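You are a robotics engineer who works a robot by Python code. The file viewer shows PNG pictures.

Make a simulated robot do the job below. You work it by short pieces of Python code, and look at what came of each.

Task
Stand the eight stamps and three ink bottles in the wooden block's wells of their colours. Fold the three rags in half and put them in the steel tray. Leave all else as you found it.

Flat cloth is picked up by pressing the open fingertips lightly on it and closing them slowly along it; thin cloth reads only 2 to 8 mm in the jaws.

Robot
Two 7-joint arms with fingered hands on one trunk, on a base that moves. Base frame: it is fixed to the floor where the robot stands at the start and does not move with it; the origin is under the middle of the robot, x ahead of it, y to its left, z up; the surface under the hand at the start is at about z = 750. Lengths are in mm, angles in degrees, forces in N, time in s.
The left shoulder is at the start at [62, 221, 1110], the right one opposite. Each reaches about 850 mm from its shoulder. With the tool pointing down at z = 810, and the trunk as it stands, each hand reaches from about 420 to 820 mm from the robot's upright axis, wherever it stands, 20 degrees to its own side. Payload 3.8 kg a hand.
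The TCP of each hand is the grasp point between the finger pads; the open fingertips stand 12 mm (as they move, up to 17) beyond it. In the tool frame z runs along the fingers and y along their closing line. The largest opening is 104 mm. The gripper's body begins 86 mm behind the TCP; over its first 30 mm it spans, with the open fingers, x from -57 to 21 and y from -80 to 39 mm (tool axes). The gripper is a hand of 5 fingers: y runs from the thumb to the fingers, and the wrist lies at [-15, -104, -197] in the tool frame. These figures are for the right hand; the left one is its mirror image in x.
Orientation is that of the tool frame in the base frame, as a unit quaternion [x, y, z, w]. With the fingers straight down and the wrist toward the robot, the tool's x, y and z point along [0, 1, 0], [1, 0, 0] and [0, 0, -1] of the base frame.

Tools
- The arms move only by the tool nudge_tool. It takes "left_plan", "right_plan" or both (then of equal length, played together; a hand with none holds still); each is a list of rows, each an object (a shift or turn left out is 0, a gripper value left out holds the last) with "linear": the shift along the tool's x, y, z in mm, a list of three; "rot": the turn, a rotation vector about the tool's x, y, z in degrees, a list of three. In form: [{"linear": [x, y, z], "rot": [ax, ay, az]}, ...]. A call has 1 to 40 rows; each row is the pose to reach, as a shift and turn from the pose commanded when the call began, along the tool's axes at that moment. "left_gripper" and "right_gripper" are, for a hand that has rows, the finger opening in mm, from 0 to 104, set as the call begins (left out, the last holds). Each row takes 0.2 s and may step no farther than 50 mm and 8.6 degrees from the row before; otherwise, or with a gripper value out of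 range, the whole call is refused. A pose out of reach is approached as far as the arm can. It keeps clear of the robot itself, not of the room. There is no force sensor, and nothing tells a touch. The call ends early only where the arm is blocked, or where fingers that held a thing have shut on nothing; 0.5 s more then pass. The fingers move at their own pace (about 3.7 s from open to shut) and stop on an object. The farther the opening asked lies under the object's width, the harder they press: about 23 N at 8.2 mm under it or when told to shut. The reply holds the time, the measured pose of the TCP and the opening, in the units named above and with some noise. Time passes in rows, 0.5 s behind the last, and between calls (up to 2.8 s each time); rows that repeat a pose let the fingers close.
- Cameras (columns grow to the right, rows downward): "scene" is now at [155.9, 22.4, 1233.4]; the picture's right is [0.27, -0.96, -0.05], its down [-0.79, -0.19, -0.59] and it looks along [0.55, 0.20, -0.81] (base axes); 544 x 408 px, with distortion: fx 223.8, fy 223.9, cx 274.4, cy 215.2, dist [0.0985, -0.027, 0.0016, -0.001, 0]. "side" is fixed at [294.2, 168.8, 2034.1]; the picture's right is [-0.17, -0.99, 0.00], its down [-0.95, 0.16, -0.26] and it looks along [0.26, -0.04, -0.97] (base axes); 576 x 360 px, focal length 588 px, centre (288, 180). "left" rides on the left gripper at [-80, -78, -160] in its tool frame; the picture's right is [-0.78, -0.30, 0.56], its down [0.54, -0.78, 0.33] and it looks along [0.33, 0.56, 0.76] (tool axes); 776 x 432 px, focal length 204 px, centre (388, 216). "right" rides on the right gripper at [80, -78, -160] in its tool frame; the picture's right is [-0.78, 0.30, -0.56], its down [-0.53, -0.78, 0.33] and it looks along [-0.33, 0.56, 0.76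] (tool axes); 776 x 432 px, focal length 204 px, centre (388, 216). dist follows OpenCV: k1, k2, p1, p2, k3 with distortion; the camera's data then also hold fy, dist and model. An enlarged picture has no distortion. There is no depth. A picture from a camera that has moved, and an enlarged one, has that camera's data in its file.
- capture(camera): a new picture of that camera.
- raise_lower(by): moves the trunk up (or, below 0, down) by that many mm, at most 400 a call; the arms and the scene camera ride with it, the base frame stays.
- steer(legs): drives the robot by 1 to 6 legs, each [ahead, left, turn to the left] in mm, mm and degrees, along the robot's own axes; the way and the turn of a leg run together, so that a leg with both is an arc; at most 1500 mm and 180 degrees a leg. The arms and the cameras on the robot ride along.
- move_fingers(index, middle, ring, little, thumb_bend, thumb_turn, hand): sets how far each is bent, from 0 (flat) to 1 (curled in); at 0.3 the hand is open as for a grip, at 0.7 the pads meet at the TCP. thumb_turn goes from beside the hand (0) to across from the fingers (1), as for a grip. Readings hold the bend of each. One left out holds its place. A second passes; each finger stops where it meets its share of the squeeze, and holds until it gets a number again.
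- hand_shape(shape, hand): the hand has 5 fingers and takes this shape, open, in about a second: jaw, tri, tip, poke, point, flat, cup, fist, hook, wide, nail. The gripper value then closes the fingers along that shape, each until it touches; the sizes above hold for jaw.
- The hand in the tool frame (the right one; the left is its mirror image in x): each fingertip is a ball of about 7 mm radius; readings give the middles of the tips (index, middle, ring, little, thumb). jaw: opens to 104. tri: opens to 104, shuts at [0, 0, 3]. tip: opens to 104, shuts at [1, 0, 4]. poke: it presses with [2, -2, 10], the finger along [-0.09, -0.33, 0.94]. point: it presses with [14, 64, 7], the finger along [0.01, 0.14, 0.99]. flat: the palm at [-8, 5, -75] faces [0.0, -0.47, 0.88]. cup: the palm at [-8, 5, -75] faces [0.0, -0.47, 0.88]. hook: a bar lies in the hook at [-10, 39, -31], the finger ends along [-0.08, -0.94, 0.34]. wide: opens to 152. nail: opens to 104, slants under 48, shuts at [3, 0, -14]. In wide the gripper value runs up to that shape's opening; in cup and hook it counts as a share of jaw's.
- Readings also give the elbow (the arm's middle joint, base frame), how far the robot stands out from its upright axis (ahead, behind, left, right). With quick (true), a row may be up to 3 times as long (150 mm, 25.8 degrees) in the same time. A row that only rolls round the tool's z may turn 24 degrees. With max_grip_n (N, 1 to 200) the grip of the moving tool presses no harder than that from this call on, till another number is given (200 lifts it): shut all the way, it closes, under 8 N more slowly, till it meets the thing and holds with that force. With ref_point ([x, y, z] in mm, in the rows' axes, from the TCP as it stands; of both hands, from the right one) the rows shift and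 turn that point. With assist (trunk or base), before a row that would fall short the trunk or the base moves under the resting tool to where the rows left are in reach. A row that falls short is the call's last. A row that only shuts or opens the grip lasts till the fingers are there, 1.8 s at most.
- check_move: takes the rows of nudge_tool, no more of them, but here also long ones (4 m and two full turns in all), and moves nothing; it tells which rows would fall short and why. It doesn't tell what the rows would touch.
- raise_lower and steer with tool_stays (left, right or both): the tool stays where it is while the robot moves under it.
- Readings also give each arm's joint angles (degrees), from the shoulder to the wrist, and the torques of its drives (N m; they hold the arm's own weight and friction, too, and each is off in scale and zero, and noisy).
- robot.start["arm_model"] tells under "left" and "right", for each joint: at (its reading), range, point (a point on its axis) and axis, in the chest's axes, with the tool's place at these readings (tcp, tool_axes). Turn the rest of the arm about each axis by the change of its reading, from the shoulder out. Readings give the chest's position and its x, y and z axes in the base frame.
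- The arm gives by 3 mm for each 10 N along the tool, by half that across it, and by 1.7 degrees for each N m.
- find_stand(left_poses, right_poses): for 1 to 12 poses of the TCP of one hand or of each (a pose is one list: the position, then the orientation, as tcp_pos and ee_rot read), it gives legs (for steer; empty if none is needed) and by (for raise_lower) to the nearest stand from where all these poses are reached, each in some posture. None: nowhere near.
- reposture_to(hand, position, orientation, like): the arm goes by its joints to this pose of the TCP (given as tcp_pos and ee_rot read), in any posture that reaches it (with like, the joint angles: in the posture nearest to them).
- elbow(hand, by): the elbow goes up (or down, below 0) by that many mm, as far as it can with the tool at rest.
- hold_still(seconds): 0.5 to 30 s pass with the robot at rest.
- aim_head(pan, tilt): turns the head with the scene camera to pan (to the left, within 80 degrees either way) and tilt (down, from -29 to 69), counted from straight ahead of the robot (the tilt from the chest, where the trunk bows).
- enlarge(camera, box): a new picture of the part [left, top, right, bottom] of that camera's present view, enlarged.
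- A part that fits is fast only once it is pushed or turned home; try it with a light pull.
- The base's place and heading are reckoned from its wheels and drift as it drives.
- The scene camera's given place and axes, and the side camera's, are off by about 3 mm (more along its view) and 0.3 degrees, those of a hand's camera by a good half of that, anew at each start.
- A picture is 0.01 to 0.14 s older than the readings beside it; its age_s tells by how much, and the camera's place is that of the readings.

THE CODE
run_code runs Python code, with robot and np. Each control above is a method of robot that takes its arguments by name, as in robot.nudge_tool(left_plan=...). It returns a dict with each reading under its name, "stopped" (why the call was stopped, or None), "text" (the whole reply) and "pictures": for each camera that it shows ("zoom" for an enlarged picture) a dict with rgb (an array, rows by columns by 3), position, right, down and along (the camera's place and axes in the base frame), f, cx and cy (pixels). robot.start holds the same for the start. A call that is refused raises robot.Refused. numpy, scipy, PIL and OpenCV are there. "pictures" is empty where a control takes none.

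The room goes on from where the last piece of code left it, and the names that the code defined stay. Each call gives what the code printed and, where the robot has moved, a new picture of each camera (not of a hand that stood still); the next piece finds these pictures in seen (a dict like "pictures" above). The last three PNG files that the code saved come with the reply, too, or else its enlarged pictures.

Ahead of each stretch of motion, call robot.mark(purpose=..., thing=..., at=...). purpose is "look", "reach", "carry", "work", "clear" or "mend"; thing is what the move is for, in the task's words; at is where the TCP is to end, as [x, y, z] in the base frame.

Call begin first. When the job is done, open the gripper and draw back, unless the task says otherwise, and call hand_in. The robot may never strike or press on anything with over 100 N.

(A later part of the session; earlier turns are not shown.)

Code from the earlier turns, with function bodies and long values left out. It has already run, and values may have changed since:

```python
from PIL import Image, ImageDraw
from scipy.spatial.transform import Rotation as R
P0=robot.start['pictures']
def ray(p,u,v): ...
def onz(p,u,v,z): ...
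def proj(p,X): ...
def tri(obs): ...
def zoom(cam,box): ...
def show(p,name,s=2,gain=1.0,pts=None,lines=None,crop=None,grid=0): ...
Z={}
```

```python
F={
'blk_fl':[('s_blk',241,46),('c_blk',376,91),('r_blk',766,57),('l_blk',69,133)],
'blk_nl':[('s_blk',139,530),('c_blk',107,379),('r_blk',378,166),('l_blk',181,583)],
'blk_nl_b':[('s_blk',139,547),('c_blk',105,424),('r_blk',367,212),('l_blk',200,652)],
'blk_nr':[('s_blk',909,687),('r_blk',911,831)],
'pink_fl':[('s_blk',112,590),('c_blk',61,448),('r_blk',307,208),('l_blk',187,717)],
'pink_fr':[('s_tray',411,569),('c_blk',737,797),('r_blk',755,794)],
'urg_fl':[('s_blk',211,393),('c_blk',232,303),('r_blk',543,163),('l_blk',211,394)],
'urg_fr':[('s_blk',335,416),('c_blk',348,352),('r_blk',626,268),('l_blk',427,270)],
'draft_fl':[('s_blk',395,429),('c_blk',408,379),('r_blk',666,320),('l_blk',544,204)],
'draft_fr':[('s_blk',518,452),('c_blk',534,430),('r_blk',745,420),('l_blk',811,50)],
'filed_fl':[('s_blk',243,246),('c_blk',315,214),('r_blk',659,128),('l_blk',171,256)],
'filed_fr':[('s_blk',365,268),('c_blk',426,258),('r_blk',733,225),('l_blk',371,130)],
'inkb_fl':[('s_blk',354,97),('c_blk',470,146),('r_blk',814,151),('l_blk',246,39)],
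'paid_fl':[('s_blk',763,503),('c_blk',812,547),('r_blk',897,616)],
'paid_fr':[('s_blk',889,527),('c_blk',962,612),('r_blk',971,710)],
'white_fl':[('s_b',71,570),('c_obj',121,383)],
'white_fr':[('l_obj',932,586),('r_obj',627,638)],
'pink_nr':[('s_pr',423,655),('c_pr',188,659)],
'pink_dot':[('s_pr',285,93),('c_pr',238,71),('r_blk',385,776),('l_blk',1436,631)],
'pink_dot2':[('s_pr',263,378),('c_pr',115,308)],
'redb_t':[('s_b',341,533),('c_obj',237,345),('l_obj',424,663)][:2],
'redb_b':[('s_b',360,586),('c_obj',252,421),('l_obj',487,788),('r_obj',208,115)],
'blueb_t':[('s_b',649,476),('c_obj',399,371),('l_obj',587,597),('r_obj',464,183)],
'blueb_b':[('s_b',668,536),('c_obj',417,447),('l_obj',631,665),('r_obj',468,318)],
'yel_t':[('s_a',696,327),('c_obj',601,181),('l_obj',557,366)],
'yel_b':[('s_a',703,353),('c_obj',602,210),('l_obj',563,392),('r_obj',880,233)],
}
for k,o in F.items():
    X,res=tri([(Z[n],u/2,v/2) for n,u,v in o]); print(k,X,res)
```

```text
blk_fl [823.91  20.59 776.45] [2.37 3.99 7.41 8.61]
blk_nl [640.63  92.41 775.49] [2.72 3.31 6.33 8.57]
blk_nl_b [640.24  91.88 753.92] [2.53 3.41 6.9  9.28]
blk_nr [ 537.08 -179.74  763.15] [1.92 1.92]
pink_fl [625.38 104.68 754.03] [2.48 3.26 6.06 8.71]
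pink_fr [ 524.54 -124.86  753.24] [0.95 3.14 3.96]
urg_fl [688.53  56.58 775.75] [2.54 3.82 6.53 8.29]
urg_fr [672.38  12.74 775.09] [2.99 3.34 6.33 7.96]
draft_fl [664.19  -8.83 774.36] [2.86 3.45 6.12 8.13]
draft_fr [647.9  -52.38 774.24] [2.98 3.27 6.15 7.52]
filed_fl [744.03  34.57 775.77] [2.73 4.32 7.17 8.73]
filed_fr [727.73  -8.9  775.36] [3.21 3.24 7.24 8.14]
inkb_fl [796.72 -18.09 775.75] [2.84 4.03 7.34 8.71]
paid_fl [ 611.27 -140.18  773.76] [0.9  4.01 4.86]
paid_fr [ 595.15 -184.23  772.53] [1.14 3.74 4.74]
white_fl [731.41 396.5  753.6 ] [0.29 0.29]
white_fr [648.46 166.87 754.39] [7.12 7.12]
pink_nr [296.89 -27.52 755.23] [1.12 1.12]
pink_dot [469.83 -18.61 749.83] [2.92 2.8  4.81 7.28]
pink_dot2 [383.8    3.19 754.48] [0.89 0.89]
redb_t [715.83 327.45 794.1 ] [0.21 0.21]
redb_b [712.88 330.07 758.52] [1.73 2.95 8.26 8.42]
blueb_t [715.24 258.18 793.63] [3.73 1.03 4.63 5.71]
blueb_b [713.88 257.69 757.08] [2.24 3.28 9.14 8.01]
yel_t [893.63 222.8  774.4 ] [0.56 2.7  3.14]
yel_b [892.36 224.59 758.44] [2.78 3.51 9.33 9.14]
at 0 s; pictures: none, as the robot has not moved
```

```python
from scipy.optimize import least_squares
def corr(p,c):
    q=dict(p); Rm=R.from_rotvec(np.radians(c[3:6])).as_matrix()
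    q['position']=np.array(p['position'])+c[:3]
    for a in('right','down','along'): q[a]=Rm@np.array(p[a])
    return q
camof={'s':'side','c':'scene','l':'left','r':'right'}
cams=['s','c','l','r']
names=list(F)
table_pts=['pink_fl','pink_fr','white_fl','white_fr','pink_nr','pink_dot','pink_dot2']
top_pts=['blk_fl','blk_nl','blk_nr','urg_fl','urg_fr','draft_fl','draft_fr','filed_fl','filed_fr','inkb_fl','paid_fl','paid_fr']
X0=np.array([tri([(Z[n],u/2,v/2) for n,u,v in F[k]])[0] for k in names])
def fun(x):
    C={c:x[6*i:6*i+6] for i,c in enumerate(cams)}
    X=x[26:].reshape(-1,3); r=[]
    for k,Xk in zip(names,X):
        for n,u,v in F[k]:
            r+=list((proj(corr(Z[n],C[n[0]]),Xk)[0]-[u/2,v/2])/0.7)
        if k in table_pts: r.append((Xk[2]-x[24])/0.3)
        if k in top_pts: r.append((Xk[2]-x[25])/0.3)
    for c in cams:
        sp,sr=(2.5,0.25) if c in 'sc' else (4,0.5)
        r+=list(C[c][:3]/sp)+list(C[c][3:]/sr)
    r.append((x[24]-751.5)/3)
    return np.array(r)
sol=least_squares(fun,np.r_[np.zeros(24),752,774,X0.ravel()],loss='soft_l1')
x=sol.x
for i,c in enumerate(cams): print(c,x[6*i:6*i+6])
print(x[24:26], np.sqrt(np.mean(sol.fun**2)))
C0={c:x[6*i:6*i+6].copy() for i,c in enumerate(cams)}
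for k,Xk in zip(names,x[26:].reshape(-1,3)):
    print(k,Xk,[np.round(np.linalg.norm(proj(corr(Z[n],C0[n[0]]),Xk)[0]-[u/2,v/2]),1) for n,u,v in F[k]])
```

```text
s [-0.42  0.84  0.67 -0.02 -0.07  0.08]
c [ 1.2   1.27 -2.13  0.11 -0.   -0.05]
l [-3.5  -6.58 -1.44 -0.06  0.58  0.18]
r [ 0.95 -1.63  3.59  0.02 -0.31 -0.38]
[752.19 773.56] 1.1442756599430395
blk_fl [826.73  18.29 773.62] [np.float64(0.8), np.float64(0.4), np.float64(0.4), np.float64(0.3)]
blk_nl [641.99  90.78 773.59] [np.float64(0.3), np.float64(0.1), np.float64(0.1), np.float64(0.2)]
blk_nl_b [641.66  90.25 752.04] [np.float64(0.6), np.float64(0.1), np.float64(1.3), np.float64(1.1)]
blk_nr [ 536.16 -178.06  773.57] [np.float64(0.1), np.float64(0.1)]
pink_fl [626.59 103.09 752.18] [np.float64(0.4), np.float64(0.2), np.float64(0.6), np.float64(0.2)]
pink_fr [ 526.98 -125.62  752.15] [np.float64(0.5), np.float64(0.6), np.float64(0.3)]
urg_fl [690.13  54.71 773.61] [np.float64(0.2), np.float64(0.4), np.float64(0.5), np.float64(0.2)]
urg_fr [673.24  10.84 773.59] [np.float64(0.4), np.float64(0.4), np.float64(0.5), np.float64(0.5)]
draft_fl [664.59 -10.55 773.47] [np.float64(0.3), np.float64(0.4), np.float64(0.3), np.float64(0.2)]
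draft_fr [647.88 -54.13 773.59] [np.float64(0.6), np.float64(0.7), np.float64(0.2), np.float64(0.6)]
filed_fl [745.97  32.73 773.53] [np.float64(0.2), np.float64(1.2), np.float64(0.1), np.float64(0.4)]
filed_fr [729.05 -11.08 773.59] [np.float64(0.6), np.float64(0.8), np.float64(0.6), np.float64(0.3)]
inkb_fl [798.77 -20.27 773.51] [np.float64(0.2), np.float64(0.5), np.float64(0.3), np.float64(0.4)]
paid_fl [ 613.69 -140.95  773.59] [np.float64(0.8), np.float64(0.8), np.float64(0.6)]
paid_fr [ 596.66 -184.53  773.52] [np.float64(0.4), np.float64(0.0), np.float64(0.4)]
white_fl [733.05 398.16 752.19] [np.float64(0.1), np.float64(0.3)]
white_fr [649.85 162.56 752.16] [np.float64(0.3), np.float64(0.2)]
pink_nr [298.37 -26.61 752.21] [np.float64(0.4), np.float64(0.3)]
pink_dot [468.65 -19.26 752.22] [np.float64(0.3), np.float64(0.3), np.float64(0.3), np.float64(0.3)]
pink_dot2 [385.27   4.27 752.2 ] [np.float64(0.1), np.float64(0.1)]
redb_t [717.74 328.78 792.45] [np.float64(0.3), np.float64(0.8)]
redb_b [717.48 330.67 753.29] [np.float64(0.4), np.float64(1.4), np.float64(0.1), np.float64(0.4)]
blueb_t [718.89 257.92 790.77] [np.float64(3.9), np.float64(3.6), np.float64(6.6), np.float64(3.7)]
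blueb_b [717.78 257.17 752.74] [np.float64(0.2), np.float64(0.2), np.float64(1.0), np.float64(0.4)]
yel_t [898.35 223.74 767.79] [np.float64(0.3), np.float64(0.4), np.float64(5.6)]
yel_b [897.87 223.69 753.84] [np.float64(0.1), np.float64(0.0), np.float64(0.6), np.float64(0.3)]
at 0 s; pictures: none, as the robot has not moved
```

```python
ZC={k:corr(Z[k],C0[k[0]]) for k in Z}
ZT=752.2; ZB=773.6
def oz(n,u,v,z): return onz(ZC[n],u/2,v/2,z)
blk=np.array([oz('s_blk',*uv,ZB) for uv in [(241,46),(985,191),(909,687),(139,530)]])
print(blk)
d=blk[0]-blk[1]+blk[3]-blk[2]; a1=np.degrees(np.arctan2(d[1],d[0]))-90
d=blk[0]-blk[3]+blk[1]-blk[2]; a2=np.degrees(np.arctan2(d[1],d[0]))
print(a1,a2)
TH=(a1*3+a2*2)/5
Rb=R.from_euler('z',TH,degrees=True).as_matrix()
T=lambda X:np.array(X)@Rb
wells={
'ink_blue':[(354,97),(449,115),(435,202),(338,184)],
'ink_black':[(559,137),(655,155),(639,244),(543,225)],
'ink_red':[(764,177),(861,196),(849,285),(751,266)],
'blue':[(243,246),(365,268),(350,342),(228,318)],
'purple':[(424,281),(547,304),(533,379),(410,354)],
'black':[(606,317),(729,340),(717,416),(593,391)],
'white':[(789,353),(914,376),(902,453),(777,428)],
'red':[(211,393),(335,416),(320,493),(197,467)],
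'orange':[(395,429),(518,452),(504,529),(380,504)],
'yellow':[(578,465),(704,490),(691,567),(565,541)],
'green':[(763,503),(889,527),(877,605),(750,579)]}
for k,w in wells.items():
    W=np.array([T(oz('s_blk',*uv,ZB)) for uv in w])
    print(k,W.mean(0),'w',(W[0,1]+W[3,1]-W[1,1]-W[2,1])/2,'d',(W[0,0]+W[1,0]-W[2,0]-W[3,0])/2)
print(T(blk))
S=corr(P0['side'],C0['s']); Cc=corr(P0['scene'],C0['c'])
for nm,pts in {'table':[(179,28),(111,269),(553,358),(568,104)],'white':[(157,159),(264,177),(243,288),(131,266)],'pink':[(293,185),(401,210),(384,319),(266,292)],'tan':[(534,232),(527,348),(408,326)]}.items():
    W=np.array([onz(S,*uv,ZT) for uv in pts]); print(nm,'\n',np.c_[W,T(W)])
W=np.array([oz('s_tray',*uv,ZT+25) for uv in [(722,42),(1110,113),(1056,660),(652,583)]]);print('tray',np.c_[W,T(W)])
```

```text
[[ 826.63   18.94  773.6 ]
 [ 721.   -250.5   773.6 ]
 [ 536.12 -178.12  773.6 ]
 [ 641.83   90.59  773.6 ]]
-21.440016391623857 -21.286682147699832
ink_blue [733.02 253.36 773.6 ] w 37.31351925243682 d 36.233420983456654
ink_black [732.76 173.76 773.6 ] w 37.116131516996404 d 36.795891104587724
ink_red [732.67  93.83 773.6 ] w 37.46988622575791 d 36.60375844965944
blue [668.04 278.78 773.6 ] w 46.9407065297907 d 29.8760777442335
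purple [668.06 208.82 773.6 ] w 47.123381808628054 d 30.10677012957251
black [667.95 138.95 773.6 ] w 47.04282667584554 d 30.295521759262442
white [667.95  68.92 773.6 ] w 47.33078533821917 d 30.561045787669684
red [607.85 278.83 773.6 ] w 47.062958689056316 d 30.113380702281745
orange [608.06 209.11 773.6 ] w 46.763928663034505 d 30.222201638786828
yellow [608.02 139.08 773.6 ] w 47.50789965355647 d 30.211642771025765
green [607.79  69.41 773.6 ] w 47.38581900649667 d 30.274942299818065
[[762.85 318.97 773.6 ]
 [762.7   29.56 773.6 ]
 [564.17  29.57 773.6 ]
 [564.64 318.33 773.6 ]]
table 
 [[1056.82  310.42  752.2   870.95  674.3   752.2 ]
 [ 501.74  524.46  752.2   276.03  671.27  752.2 ]
 [ 164.37 -370.15  752.2   287.99 -284.76  752.2 ]
 [ 709.32 -564.95  752.2   866.45 -267.51  752.2 ]]
white 
 [[734.05 399.03 752.2  538.08 639.15 752.2 ]
 [651.63 164.75 752.2  546.73 390.96 752.2 ]
 [414.13 247.69 752.2  295.34 381.61 752.2 ]
 [501.04 481.   752.2  291.23 630.55 752.2 ]]
pink 
 [[ 622.34  103.15  752.2   541.92  322.91  752.2 ]
 [ 525.8  -124.71  752.2   535.08   75.54  752.2 ]
 [ 300.36  -38.32  752.2   293.66   73.81  752.2 ]
 [ 397.57  200.16  752.2   297.25  331.31  752.2 ]]
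tan 
 [[ 428.8  -403.65  752.2   546.44 -219.57  752.2 ]
 [ 192.8  -321.99  752.2   296.91 -229.55  752.2 ]
 [ 277.83  -85.46  752.2   289.87   21.69  752.2 ]]
tray [[ 782.91 -350.54  777.2   856.82  -41.03  777.2 ]
 [ 707.53 -547.99  777.2   858.6  -252.37  777.2 ]
 [ 421.76 -434.53  777.2   551.14 -250.88  777.2 ]
 [ 495.   -240.39  777.2   548.57  -43.4   777.2 ]]
at 0 s; pictures: none, as the robot has not moved
```

```python
def tz(*o):
    X,res=tri([(ZC[n],u/2,v/2) for n,u,v in o]); return T(X),res
print('yel top corner',tz(('s_a',696,327),('c_obj',601,181)))
print('yel top corner',tz(('s_a',593,293),('c_obj',560,162),('r_obj',851,133),('l_obj',496,388)))
print('white',tz(('c_obj',530,723),('r_obj',412,749),('l_obj',1065,705)))
print('white',tz(('c_obj',648,692),('r_obj',610,782),('l_obj',1124,571)))
print('white',tz(('c_obj',509,679),('r_obj',410,667),('l_obj',966,698)))
print('orange',tz(('s_b',328,208),('c_obj',329,268),('l_obj',428,640)))
print('orange',tz(('s_b',399,131),('c_obj',382,252),('l_obj',443,581)))
print('orange',tz(('s_b',188,114),('c_obj',289,225),('l_obj',357,641)))
for n,pts,z in [('s_a',[(593,293),(696,327),(765,179)],769),('s_a',[(828,481),(900,545),(1033,440)],769),('s_b',[(188,114),(328,208),(399,131)],769),('s_b',[(192,512),(341,533),(361,401),(223,380)],793),('s_b',[(555,388),(649,476),(752,390),(660,296)],793),('s_b',[(799,164),(884,265),(991,189),(911,85)],793)]:
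    W=np.array([T(oz(n,*uv,z)) for uv in pts]); d=np.diff(W,axis=0)
    print((W[0]+W[2])/2,np.linalg.norm(d,axis=1),np.degrees(np.arctan2(d[:,1],d[:,0])))
print('cap top red',tz(('s_b',264,430),('c_obj',222,271),('l_obj',361,684)))
print('cap top blue',tz(('s_b',646,363),('c_obj',430,294),('l_obj',537,515),('r_obj',534,114)))
print('well floor corner',tz(('c_blk',231,326),('r_blk',536,184),('s_blk',214,406)))
```

```text
yel top corner (array([754.8 , 535.91, 768.07]), array([0.01, 0.01]))
yel top corner (array([757.8 , 561.79, 769.48]), array([0.51, 1.47, 0.22, 1.13]))
white (array([462.28, 354.29, 772.98]), array([1.82, 1.05, 1.31]))
white (array([500.97, 333.29, 769.54]), array([0.45, 0.87, 0.42]))
white (array([478.89, 378.45, 769.27]), array([0.7 , 0.39, 1.01]))
orange (array([634.18, 598.12, 765.85]), array([0.44, 2.22, 2.06]))
orange (array([655.47, 585.36, 769.45]), array([0.36, 0.57, 0.92]))
orange (array([649.45, 635.58, 769.34]), array([0.09, 0.71, 0.69]))
[777.14 545.39 769.  ] [26.96 42.51] [-97.66  -9.93]
[731.96 471.9  769.  ] [24.31 41.85] [-121.28  -37.34]
[652.59 610.42 769.  ] [42.18 25.41] [-112.8   -27.48]
[563.43 586.81 793.  ] [34.99 32.25 32.69] [-86.47   6.21  92.83]
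[597.36 505.37 793.  ] [31.09 31.32 31.97] [-121.78  -36.08   55.53]
[660.16 462.36 793.  ] [32.44 31.11 32.45] [-129.    -40.68   48.28]
cap top red (array([564.26, 586.61, 810.08]), array([0.26, 0.33, 0.53]))
cap top blue (array([597.48, 505.09, 810.58]), array([0.17, 0.1 , 0.3 , 0.35]))
well floor corner (array([620.59, 300.56, 765.46]), array([0.27, 0.25, 0.28]))
at 0 s; pictures: none, as the robot has not moved
```

```python
from scipy.ndimage import map_coordinates, gaussian_filter
DIM={'stamp':dict(W=25.5,L=42.5,H=17,H0=2.0,r=12.3,z0=44,z1=62,z2=69),'ink':dict(W=32,L=32,H=41,H0=0.5,r=10.8,z0=42,z1=57,z2=58.3)}
def pose(x,y,z,yaw,rx=0,ry=0):   # base frame
    M=np.eye(4); M[:3,:3]=(R.from_rotvec(np.radians([rx,ry,0]))*R.from_euler('z',yaw,degrees=True)).as_matrix(); M[:3,3]=[x,y,z]; return M
def inside(kind,D,Xl,m=0.4):
    a=(abs(Xl[...,0])<D['W']/2-m)&(abs(Xl[...,1])<D['L']/2-m)&(Xl[...,2]>0)&(Xl[...,2]<D['H']-m)
    rr=np.hypot(Xl[...,0],Xl[...,1]); z=Xl[...,2]
    if kind=='stamp':
        rad=np.where(z<D['z0']-2,8.5,np.where(z<D['z1'],D['r'],D['r']*np.sqrt(np.clip(1-((z-D['z1'])/(D['z2']-D['z1']))**2,0,1))))
    else: rad=D['r']
    return a|((rr<rad-m)&(z>0)&(z<D['z2']-m))
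def model_pts(kind,D,camL,n=9):
    # returns local points, tangents, part ids
    P=[];Tn=[];I=[]
    w,l,h,h0=D['W']/2,D['L']/2,D['H'],D['H0']
    c=[(-w,-l),(w,-l),(w,l),(-w,l)]
    s=np.linspace(.12,.88,n)[:,None]
    for i in range(4):
        a,b=c[i],c[(i+1)%4]
        for A,B,pid in(((*a,h),(*b,h),0),((*a,h0),(*b,h0),1),((*a,h0),(*a,h),2)):
            A=np.array(A,float);B=np.array(B,float); ss=s if pid<2 else s[1::2]
            P+=list(A+(B-A)*ss);Tn+=[(B-A)/np.linalg.norm(B-A)]*len(ss);I+=[pid]*len(ss)
    ph=np.arctan2(camL[1],camL[0]); dd=np.hypot(camL[0],camL[1])
    for sg in(1,-1):
        a=ph+sg*np.arccos(np.clip(D['r']/dd,-1,1))
        for z in np.linspace(D['z0']+2,D['z1']-1,6):
            P.append([D['r']*np.cos(a),D['r']*np.sin(a),z]);Tn.append([0,0,1]);I.append(3)
    if kind=='stamp':  # dome silhouette (ellipsoid)
        Sx=np.array([D['r'],D['r'],D['z2']-D['z1']]); cc=(camL-[0,0,D['z1']])/Sx; d=np.linalg.norm(cc); e=cc/d
        e1=np.cross([0,0,1],e);e1/=np.linalg.norm(e1);e2=np.cross(e,e1)
        for t in np.linspace(.15,np.pi-.15,14):
            q=e/d+np.sqrt(1-1/d**2)*(np.cos(t)*e1+np.sin(t)*e2); tt=(-np.sin(t)*e1+np.cos(t)*e2)*Sx
            P.append(q*Sx+[0,0,D['z1']]);Tn.append(tt/np.linalg.norm(tt));I.append(4)
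    else:
        for t in np.linspace(-1.4,1.4,14)+ph+np.pi:
            P.append([(D['r']-.3)*np.cos(t),(D['r']-.3)*np.sin(t),D['z2']-.3]);Tn.append([-np.sin(t),np.cos(t),0]);I.append(4)
    return np.array(P,float),np.array(Tn,float),np.array(I)
def world_pts(kind,D,M,p):
    camL=(np.array(p['position'])-M[:3,3])@M[:3,:3]
    P,Tn,I=model_pts(kind,D,camL)
    return P@M[:3,:3].T+M[:3,3],Tn@M[:3,:3].T,I
def visible(Xw,p,objs):
    d=np.array(p['position'])-Xw; d/=np.linalg.norm(d,axis=1)[:,None]
    ts=np.r_[np.arange(1,30,1.),np.arange(30,160,2.)]
    Q=Xw[:,None]+d[:,None]*ts[None,:,None]; v=np.ones(len(Xw),bool)
    for kind,D,M in objs:
        v&=~inside(kind,D,(Q-M[:3,3])@M[:3,:3]).any(1)
    return v
def prep(p):
    if '_g' not in p:
        a=np.sqrt(p['rgb'].astype(np.float32)/255)
        p['_g']=np.stack([gaussian_filter(a[...,i],0.8) for i in range(3)])
    return p['_g']
def search(p,Xw,Tw,rng_mm):
    g=prep(p); uv=proj(p,Xw); t=proj(p,Xw+Tw*.5)-uv; t/=np.linalg.norm(t,axis=1)[:,None]+1e-9; nrm=np.c_[-t[:,1],t[:,0]]
    sc=p['f']/np.mean((Xw-p['position'])@p['along'])
    rp=max(rng_mm*sc,1.5); s=np.arange(-rp-1,rp+1.01,.25)
    prof=0
    for k in(-1.5,0,1.5):
        Q=uv[:,None]+nrm[:,None]*s[None,:,None]+t[:,None]*k-0.5
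        prof=prof+np.stack([map_coordinates(g[c],[Q[...,1],Q[...,0]],order=1,mode='nearest') for c in range(3)],-1)/3
    gr=np.linalg.norm(prof[:,8:]-prof[:,:-8],axis=-1); ss=s[4:-4]
    sco=gr*np.exp(-.5*(ss/(rp*.9))**2)
    j=sco.argmax(1); mag=gr[np.arange(len(j)),j]
    H,W=g.shape[1:]
    ok=(mag>.025)&(j>0)&(j<len(ss)-1)&(uv[:,0]>3)&(uv[:,0]<W-3)&(uv[:,1]>3)&(uv[:,1]<H-3)
    return uv+nrm*ss[j][:,None],nrm,ok,np.clip(mag/.12,0,1),sc
def fit(kind,x0,mk,views,others=(),rngs=(3,2,1.2,.8),prior=None,parts=(0,1,2,3,4),mask=None):
    # mk(x)->(M,D)
    x=np.array(x0,float)
    for rg in rngs:
        M,D=mk(x); obs=[]
        for p in views:
            Xw,Tw,I=world_pts(kind,D,M,p); v=visible(Xw,p,[(kind,D,M)]+list(others))&np.isin(I,parts)
            if mask is not None: v&=mask(Xw,p)
            q,nr,ok,w,sc=search(p,Xw,Tw,rg); obs.append((p,v&ok,q,nr,w,sc))
        def f(x):
            M,D=mk(x); r=[]
            for p,v,q,nr,w,sc in obs:
                Xw,_,_=world_pts(kind,D,M,p); r.append((((proj(p,Xw)-q)*nr).sum(1)*w/sc)[v])
            if prior is not None: r.append((x-np.array(x0))/np.array(prior)*0.3)
            return np.concatenate(r)
        so=least_squares(f,x,loss='cauchy',f_scale=max(rg/5,.25)); x=so.x
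    return x,np.median(abs(so.fun)),[int(o[1].sum()) for o in obs]
def overlay(p,objs,name,s=2,gain=1.5,crop=None,extra=None,lines=None):
    pts=[]
    for kind,D,M in objs:
        Xw,_,_=world_pts(kind,D,M,p); pts+=list(Xw[visible(Xw,p,objs)])
    if extra is not None: pts+=list(extra)
    return show(p,name,s,gain,pts=np.array(pts) if len(pts) else None,crop=crop,lines=lines)
def show(p,name,s=2,gain=1.0,pts=None,lines=None,crop=None):
    a=(255*np.clip(p['rgb'].astype(float)*gain/255,0,1)**0.85).astype(np.uint8)
    x0=y0=0
    if crop is not None:
        x0,y0,x1,y1=[int(c) for c in crop]; a=a[y0:y1,x0:x1]
    im=Image.fromarray(a).resize((int(a.shape[1]*s),int(a.shape[0]*s)),Image.BICUBIC)
    d=ImageDraw.Draw(im)
    f=lambda uv:((uv[0]-x0)*s-.5,(uv[1]-y0)*s-.5)
    if pts is not None:
        for uv in proj(p,pts):
            u,v=f(uv); d.ellipse([u-1,v-1,u+1,v+1],fill=(0,255,255))
    if lines is not None:
        for L in lines:
            d.line([f(uv) for uv in proj(p,L)],fill=(255,0,255),width=1)
    if name: im.save(name)
    return im
Z['s_c']=zoom('side',[220,85,320,160]);Z['s_d']=zoom('side',[220,140,320,220]);Z['r_pr']=zoom('right',[220,240,380,380])
ZC={k:corr(Z[k],C0[k[0]]) for k in Z}
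B=lambda X:Rb@np.array(X,float)
def init3(n,pts,z=769):
    W=np.array([T(oz(n,*uv,z)) for uv in pts]); return (W[0]+W[2])/2,np.degrees(np.arctan2(*(W[2]-W[1])[1::-1]))
print(init3('c_obj',[(783,332),(801,365),(903,348)]),init3('c_obj',[(611,509),(652,540),(742,492)]),init3('c_obj',[(509,679),(530,723),(648,692)]))
print(init3('s_pr',[(674,74),(580,71),(579,218)]),init3('s_pr',[(494,519),(468,609),(613,657)]))
```

```text
(array([711.17, 380.88, 769.  ]), np.float64(-42.10919564633077)) (array([590.48, 381.94, 769.  ]), np.float64(-17.822862071095813)) (array([489.73, 355.51, 769.  ]), np.float64(-36.02977690024299))
(array([445.68,  51.3 , 769.  ]), np.float64(-171.37146888890857)) (array([313.03,  52.34, 769.  ]), np.float64(-96.25554330069745))
at 0 s; pictures: 017_zoom.png, 018_zoom.png, 019_zoom.png
```

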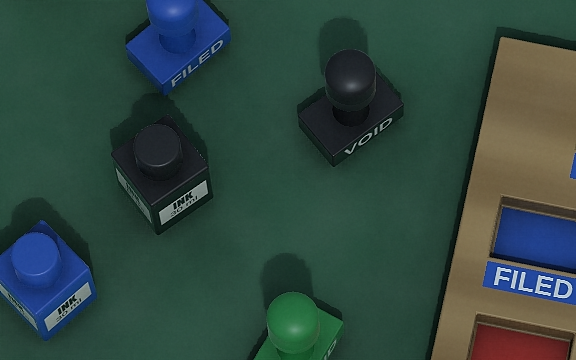

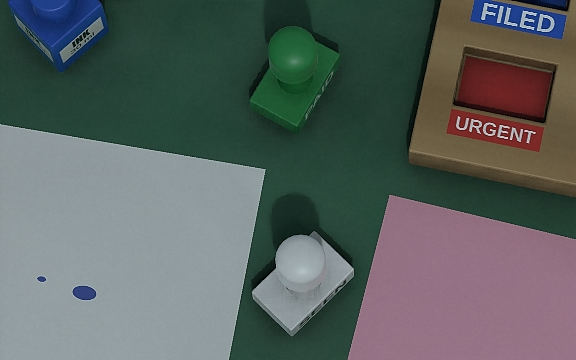

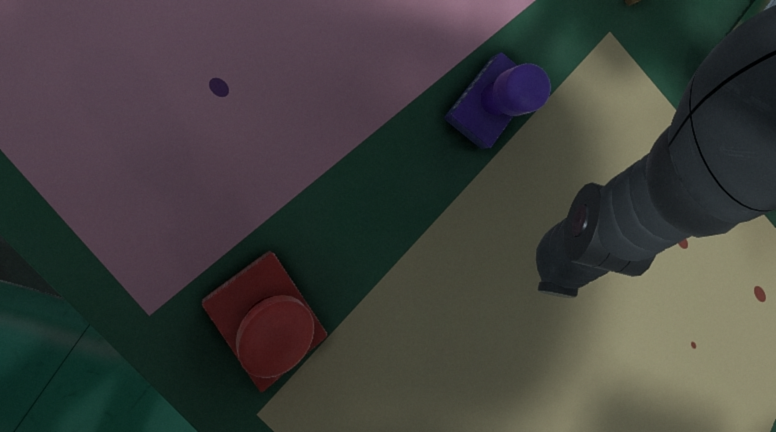

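```python
init={'yellow':('stamp',777.1,545.4,80),'blue':('stamp',732,471.9,52.7),'orange':('stamp',652.6,610.4,-22.8),'black':('stamp',711.2,380.9,47.9),'green':('stamp',590.5,381.9,72.2),'white':('stamp',489.7,355.5,54),'purple':('stamp',445.7,51.3,-81.4),'red':('stamp',313,52.3,-6.3),
'ink_red':('ink',563.4,586.8,4),'ink_blue':('ink',597.4,505.4,-34.5),'ink_black':('ink',660.2,462.4,-40.5)}
OB={k:dict(kind=v[0],D=dict(DIM[v[0]]),M=pose(*B([v[1],v[2],ZT]),v[3]+TH)) for k,v in init.items()}
def others(k): return [(o['kind'],o['D'],o['M']) for n,o in OB.items() if n!=k]
def inview(p,X,m=15):
    u,v=proj(p,X)[0]; H,W=p['rgb'].shape[:2]; return m<u<W-m and m<v<H-m
keys=['W','L','H','r','z1','z2']
for it in range(2):
  for k,o in OB.items():
    c=o['M'][:3,3]; views=[p for n,p in ZC.items() if inview(p,c+[0,0,25]) and n not in('s_tray',)]
    yaw=np.degrees(np.arctan2(o['M'][1,0],o['M'][0,0]))
    def mk(x):
        D=dict(o['D']); D.update(dict(zip(keys,x[3:])))
        if o['kind']=='ink': D['z1']=D['z2']-1.3
        return pose(x[0],x[1],ZT,x[2]),D
    x,e,n=fit(o['kind'],[c[0],c[1],yaw]+[o['D'][q] for q in keys],mk,views,others(k),rngs=(3,2,1.2,.8) if it==0 else (1.5,.8),prior=[5,5,5,2,2,2,2,2,3])
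    o['M'],o['D']=mk(x)
    if it: print(k,T(o['M'][:3,3])[:2],round(x[2]-TH,1),x[3:],round(e,2),n)
allo=others('')
for n in['c_obj','r_obj','c_pr']: overlay(ZC[n],allo,'o_'+n+'.png')
```

```text
yellow [777.7  545.96] 82.0 [28.05 43.28 16.54 11.9  59.77 68.55] 0.21 [83, 83, 86, 74]
blue [733.06 472.1 ] 54.3 [27.06 43.84 16.52 11.93 60.27 68.49] 0.12 [85, 74, 52, 88, 65]
orange [652.74 610.62] -27.2 [28.2  43.38 17.05 11.88 61.45 68.21] 0.12 [62, 78, 87, 86]
black [713.17 381.75] 49.9 [28.01 43.3  16.65 11.58 60.88 67.45] 0.14 [72, 86, 75, 75, 83, 84]
green [590.89 382.44] 73.4 [28.29 43.58 17.12 11.89 62.26 68.56] 0.11 [87, 79, 86, 45, 81]
white [490.14 356.44] 56.8 [27.58 44.11 16.72 12.02 60.99 69.12] 0.14 [86, 86, 46, 74, 86]
purple [446.17  50.88] -80.9 [27.91 43.61 16.96 12.24 60.41 69.51] 0.12 [87, 83, 81]
red [313.1   51.24] -7.2 [28.6  44.75 14.15 12.18 60.96 70.82] 0.14 [89, 89, 92]
ink_red [563.2  586.57] 2.8 [33.18 33.59 41.61 11.02 58.74 60.07] 0.13 [91, 84, 83]
ink_blue [597.09 505.04] -35.2 [33.8  33.71 40.64 10.81 58.51 59.83] 0.1 [87, 85, 84, 80, 79]
ink_black [660.65 462.24] -42.1 [33.28 33.69 40.39 10.71 57.86 59.19] 0.16 [91, 79, 83, 81, 91]
at 0 s; pictures: o_c_obj.png, o_r_obj.png, o_c_pr.png
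```

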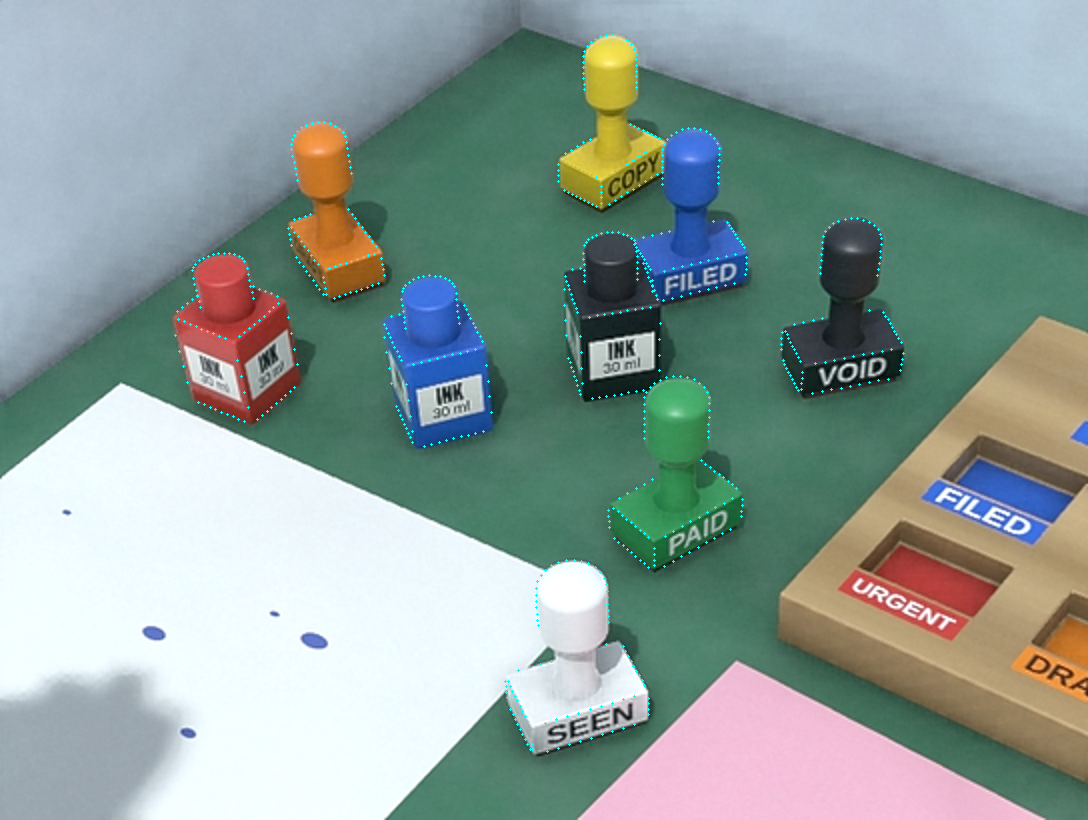

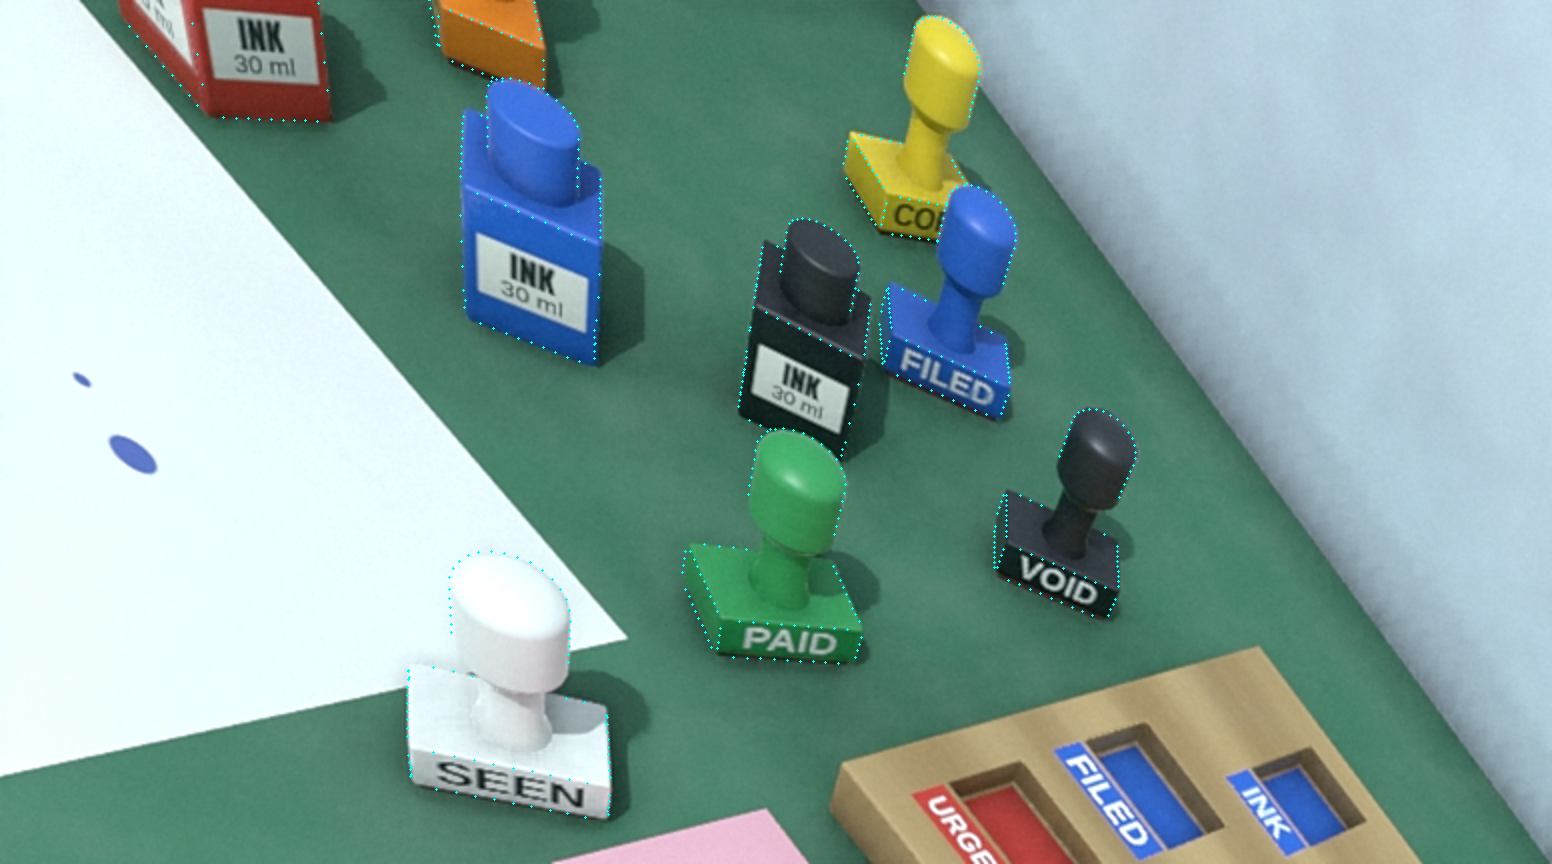

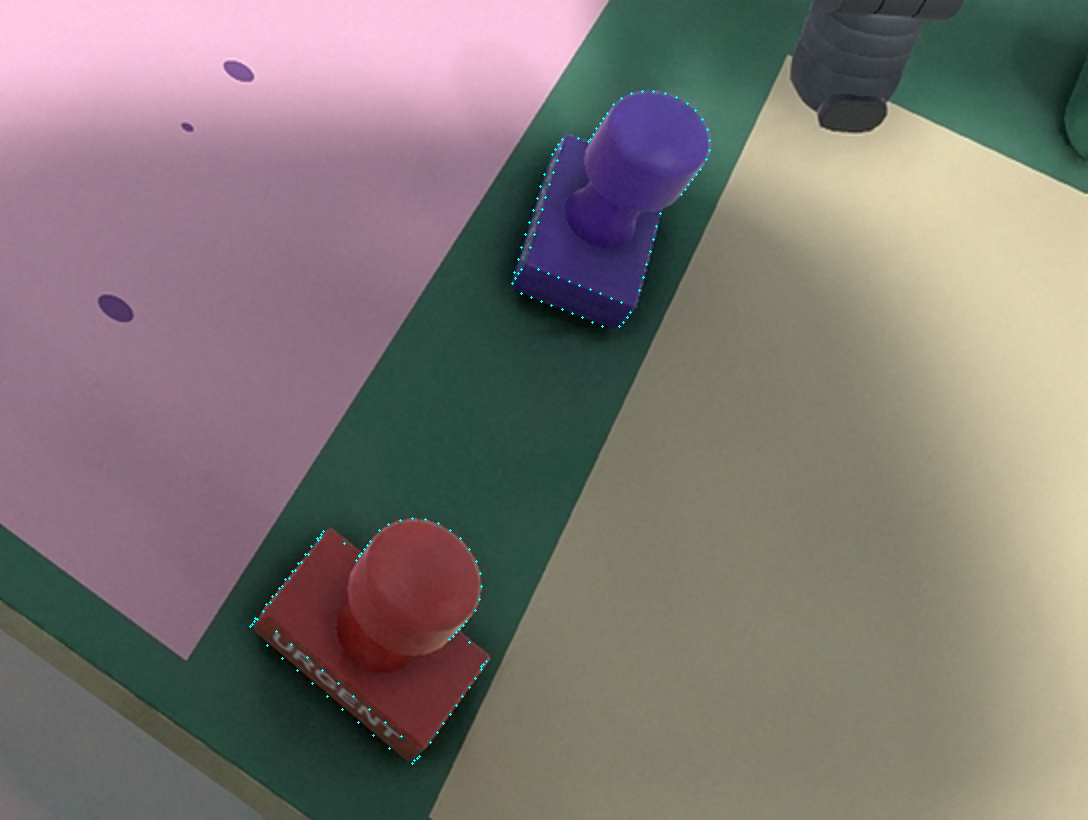

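```python
DIM={'stamp':dict(W=27.8,L=43.6,H=16.8,H0=2.0,r=12.0,z0=42,z1=61,z2=68.5),'ink':dict(W=33.6,L=33.6,H=40.5,H0=0.5,r=10.9,z0=41,z1=57.3,z2=58.6)}
for k,o in OB.items():
    o['D']=DIM[o['kind']]
    c=o['M'][:3,3]; views=[p for n,p in ZC.items() if inview(p,c+[0,0,25]) and n not in('s_tray',)]
    yaw=np.degrees(np.arctan2(o['M'][1,0],o['M'][0,0]))
    mk=lambda x:(pose(x[0],x[1],ZT,x[2]),o['D'])
    x,e,n=fit(o['kind'],[c[0],c[1],yaw],mk,views,others(k),rngs=(1.5,.8))
    o['M']=mk(x)[0]; o['yaw']=x[2]
    print(k,T(o['M'][:3,3])[:2],round(x[2]-TH,1),round(e,2))
show(P0['scene'],'a.png',2.4,1.8);show(P0['left'],'b.png',2,1.8);show(P0['right'],'c.png',2,1.8)
```

```text
yellow [777.42 545.77] 81.9 0.2
blue [732.82 471.96] 54.1 0.14
orange [652.77 610.7 ] -27.0 0.16
black [712.97 381.57] 49.7 0.17
green [591.12 382.54] 73.2 0.11
white [490.17 356.48] 56.9 0.15
purple [446.21  50.88] -80.8 0.13
red [313.03  51.2 ] -7.3 0.15
ink_red [563.49 586.88] 2.9 0.17
ink_blue [597.2  505.13] -35.3 0.13
ink_black [660.64 462.23] -42.1 0.17
at 0 s; pictures: a.png, b.png, c.png
```

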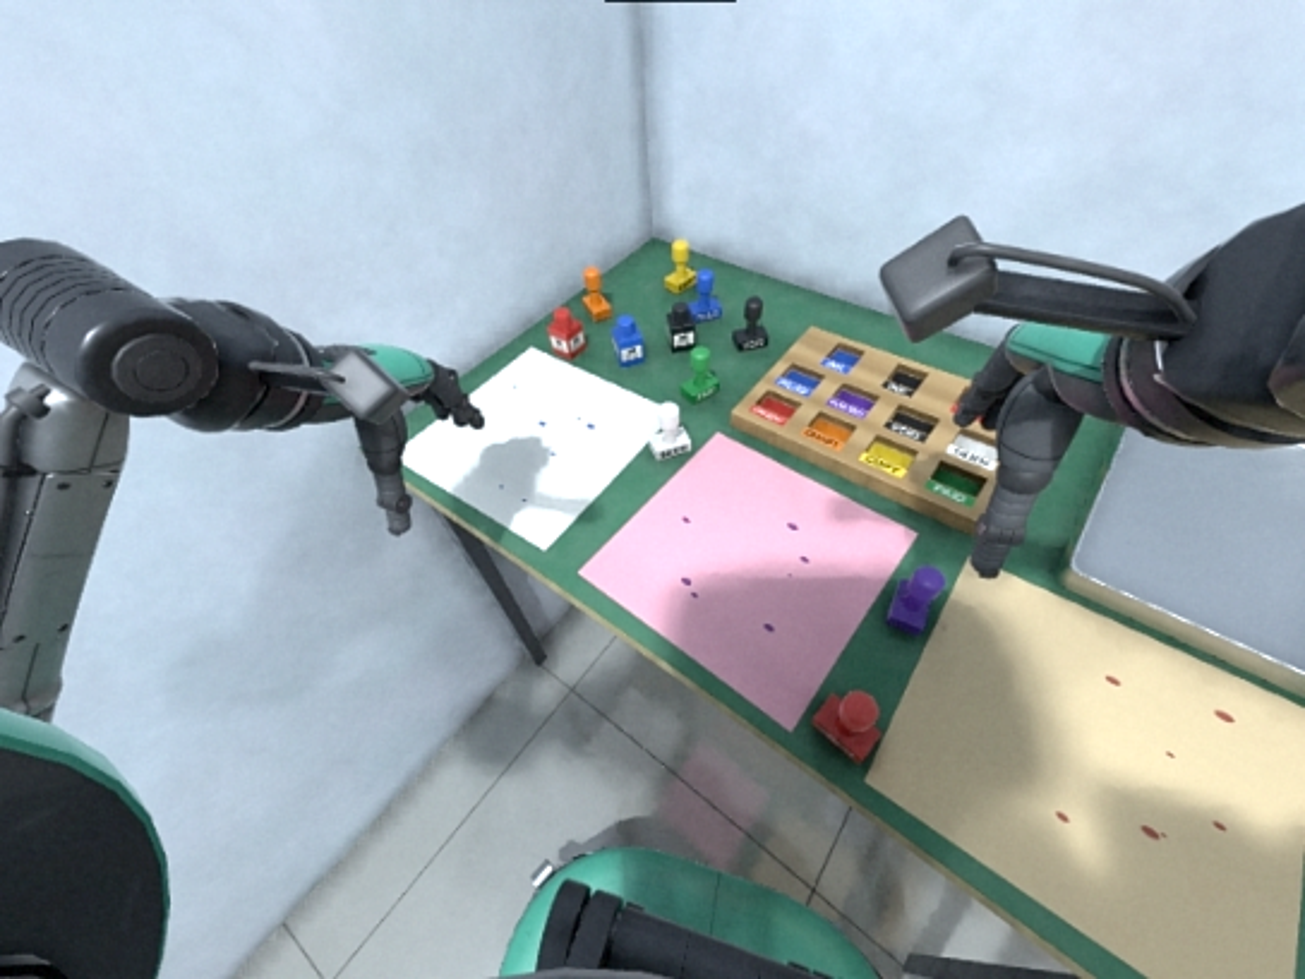

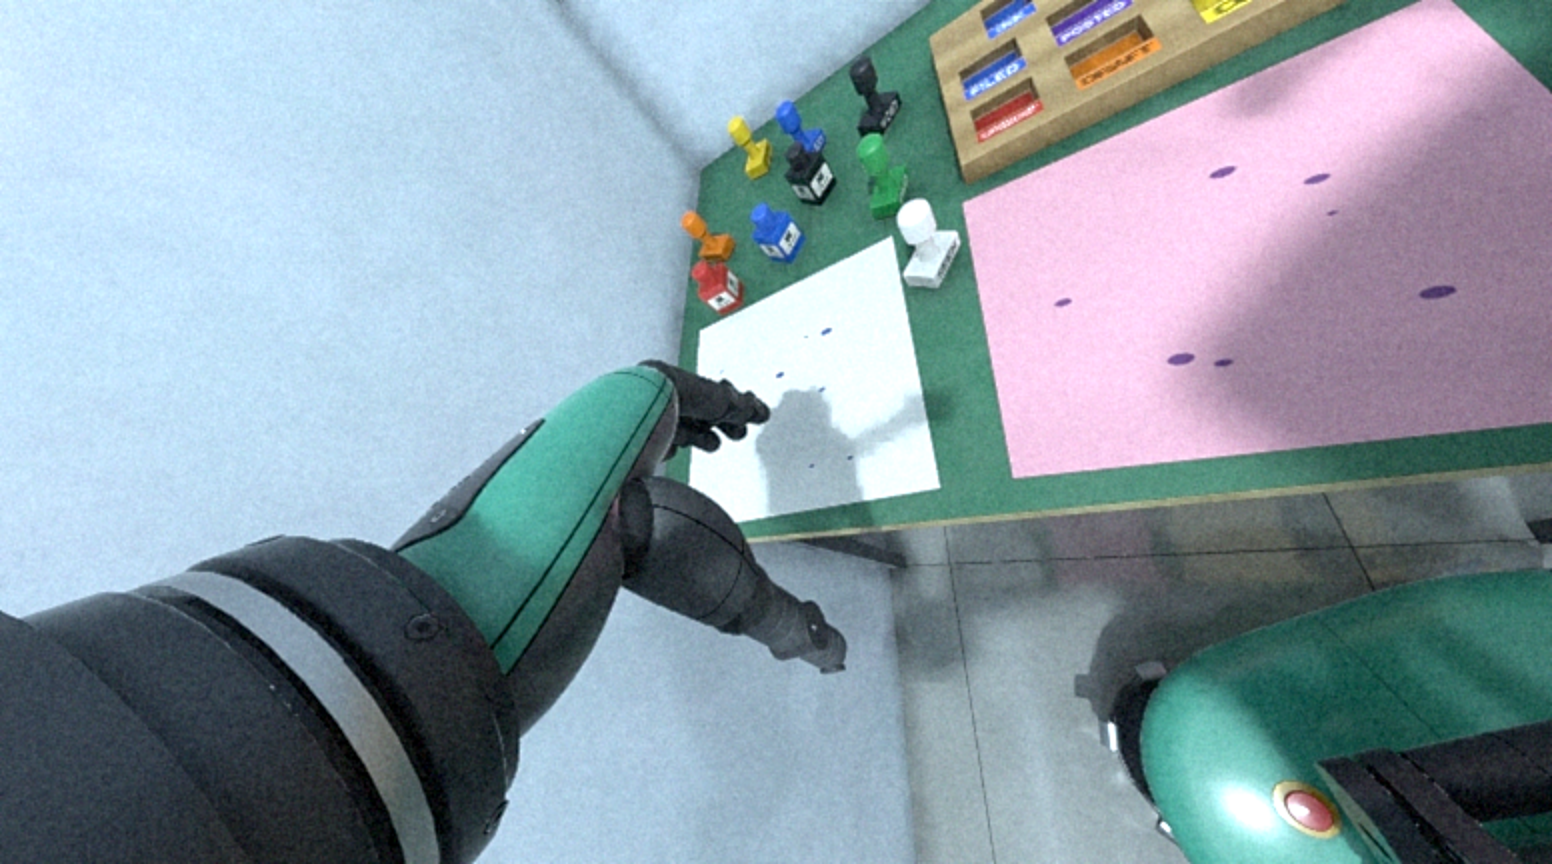

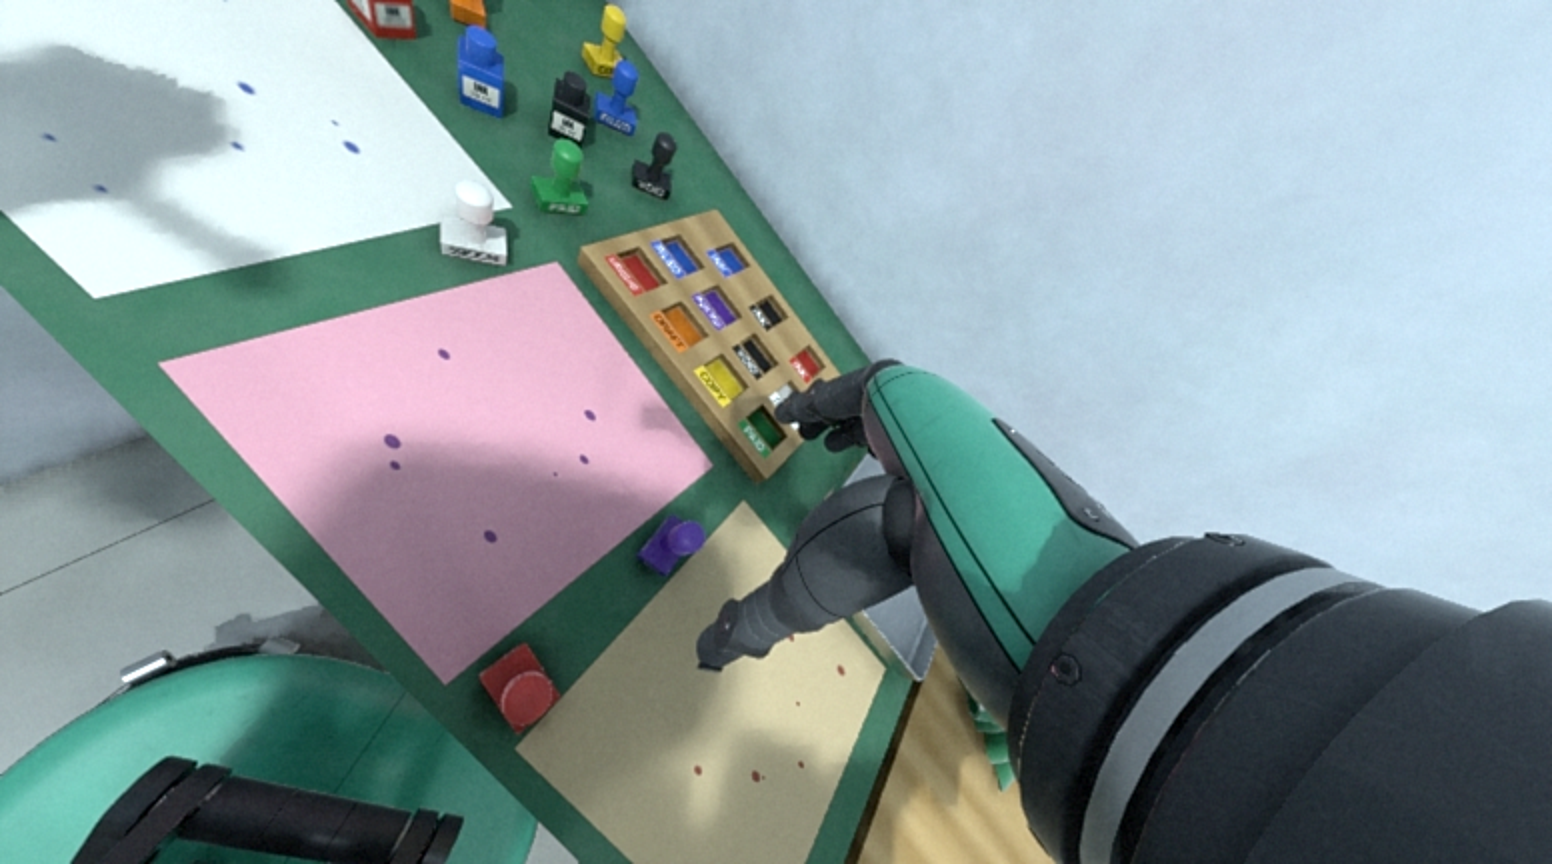

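```python
Lc=corr(P0['left'],C0['l']);Rc=corr(P0['right'],C0['r'])
print('wall floor',[T(onz(Cc,u/2.4,v/2.4,0)) for u,v in[(280,925),(470,745),(225,975)]], T(onz(Lc,905/2,800/2,0)),T(onz(Lc,893/2,570/2,0)))
print('leg foot',T(onz(Cc,541/2.4,663/2.4,0)),T(onz(Cc,908/2.4,965/2.4,0)))
print('knee',tri([(Cc,567/2.4,880/2.4),(Lc,1320/2,762/2),(Rc,170/2,758/2)]))
print('wheel',tri([(Cc,541/2.4,874/2.4),(Lc,1111/2,737/2),(Rc,143/2,667/2)]))
print('base front',[onz(Cc,u/2.4,v/2.4,250) for u,v in[(640,848),(718,872),(820,925)]])
AM=robot.start['arm_model']
def fk(h,q):
    m=AM[h]; M=np.eye(4); pts=[]
    for i in range(7):
        p=np.array(m['point'][i]);a=np.array(m['axis'][i]);a=a/np.linalg.norm(a)
        pts.append(M[:3,:3]@p+M[:3,3])
        Ri=R.from_rotvec(a*np.radians(q[i]-m['at'][i])).as_matrix(); A=np.eye(4);A[:3,:3]=Ri;A[:3,3]=p-Ri@p; M=M@A
    E=np.eye(4);E[:3,:3]=np.array(m['tool_axes']).T;E[:3,3]=m['tcp']
    return M@E,np.array(pts)
def chestM(r):
    M=np.eye(4);M[:3,:3]=np.array(r['chest axes']).T;M[:3,3]=r['chest position'];return M
Ch=chestM(robot.start)
for h in('left','right'):
    E,p=fk(h,AM[h]['at']);print((Ch@E).round(2)); print(p@Ch[:3,:3].T+Ch[:3,3])
```

```text
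wall floor [array([-296.5 ,  683.74,    0.  ]), array([ 96.64, 636.91,   0.  ]), array([-386.96,  697.3 ,    0.  ])] [-154.29  696.87    0.  ] [301.21 674.76   0.  ]
leg foot [313.67 639.27   0.  ] [ 314.62 -230.95    0.  ]
knee (array([165.13, 139.07, 490.46]), array([31.2 ,  8.55, 23.43]))
wheel (array([154.57, 277.71, 163.38]), array([1.15, 1.19, 1.63]))
base front [array([221.91, 123.33, 250.  ]), array([224.82,   3.07, 250.  ]), array([ 206.19, -144.48,  250.  ])]
[[ -0.     1.     0.01 400.96]
 [  1.     0.     0.01 303.8 ]
 [  0.01   0.01  -1.   895.39]
 [  0.     0.     0.     1.  ]]
[[  62.57  152.   1110.12]
 [  62.57  221.1  1110.12]
 [  52.35  274.7  1041.64]
 [  56.83  408.    883.94]
 [ 147.27  390.8   942.36]
 [ 295.4   317.5  1092.06]
 [ 328.75  317.8  1048.31]]
[[ -0.     1.    -0.01 416.83]
 [  1.     0.    -0.   -96.  ]
 [ -0.    -0.01  -1.   955.4 ]
 [  0.     0.     0.     1.  ]]
[[  62.57 -152.1  1110.12]
 [  62.57 -221.1  1110.12]
 [ 117.44 -287.9  1095.63]
 [ 268.42 -426.1  1067.9 ]
 [ 303.08 -326.7  1096.13]
 [ 313.97 -111.4  1153.5 ]
 [ 346.72 -111.3  1109.25]]
at 0 s; pictures: none, as the robot has not moved
```

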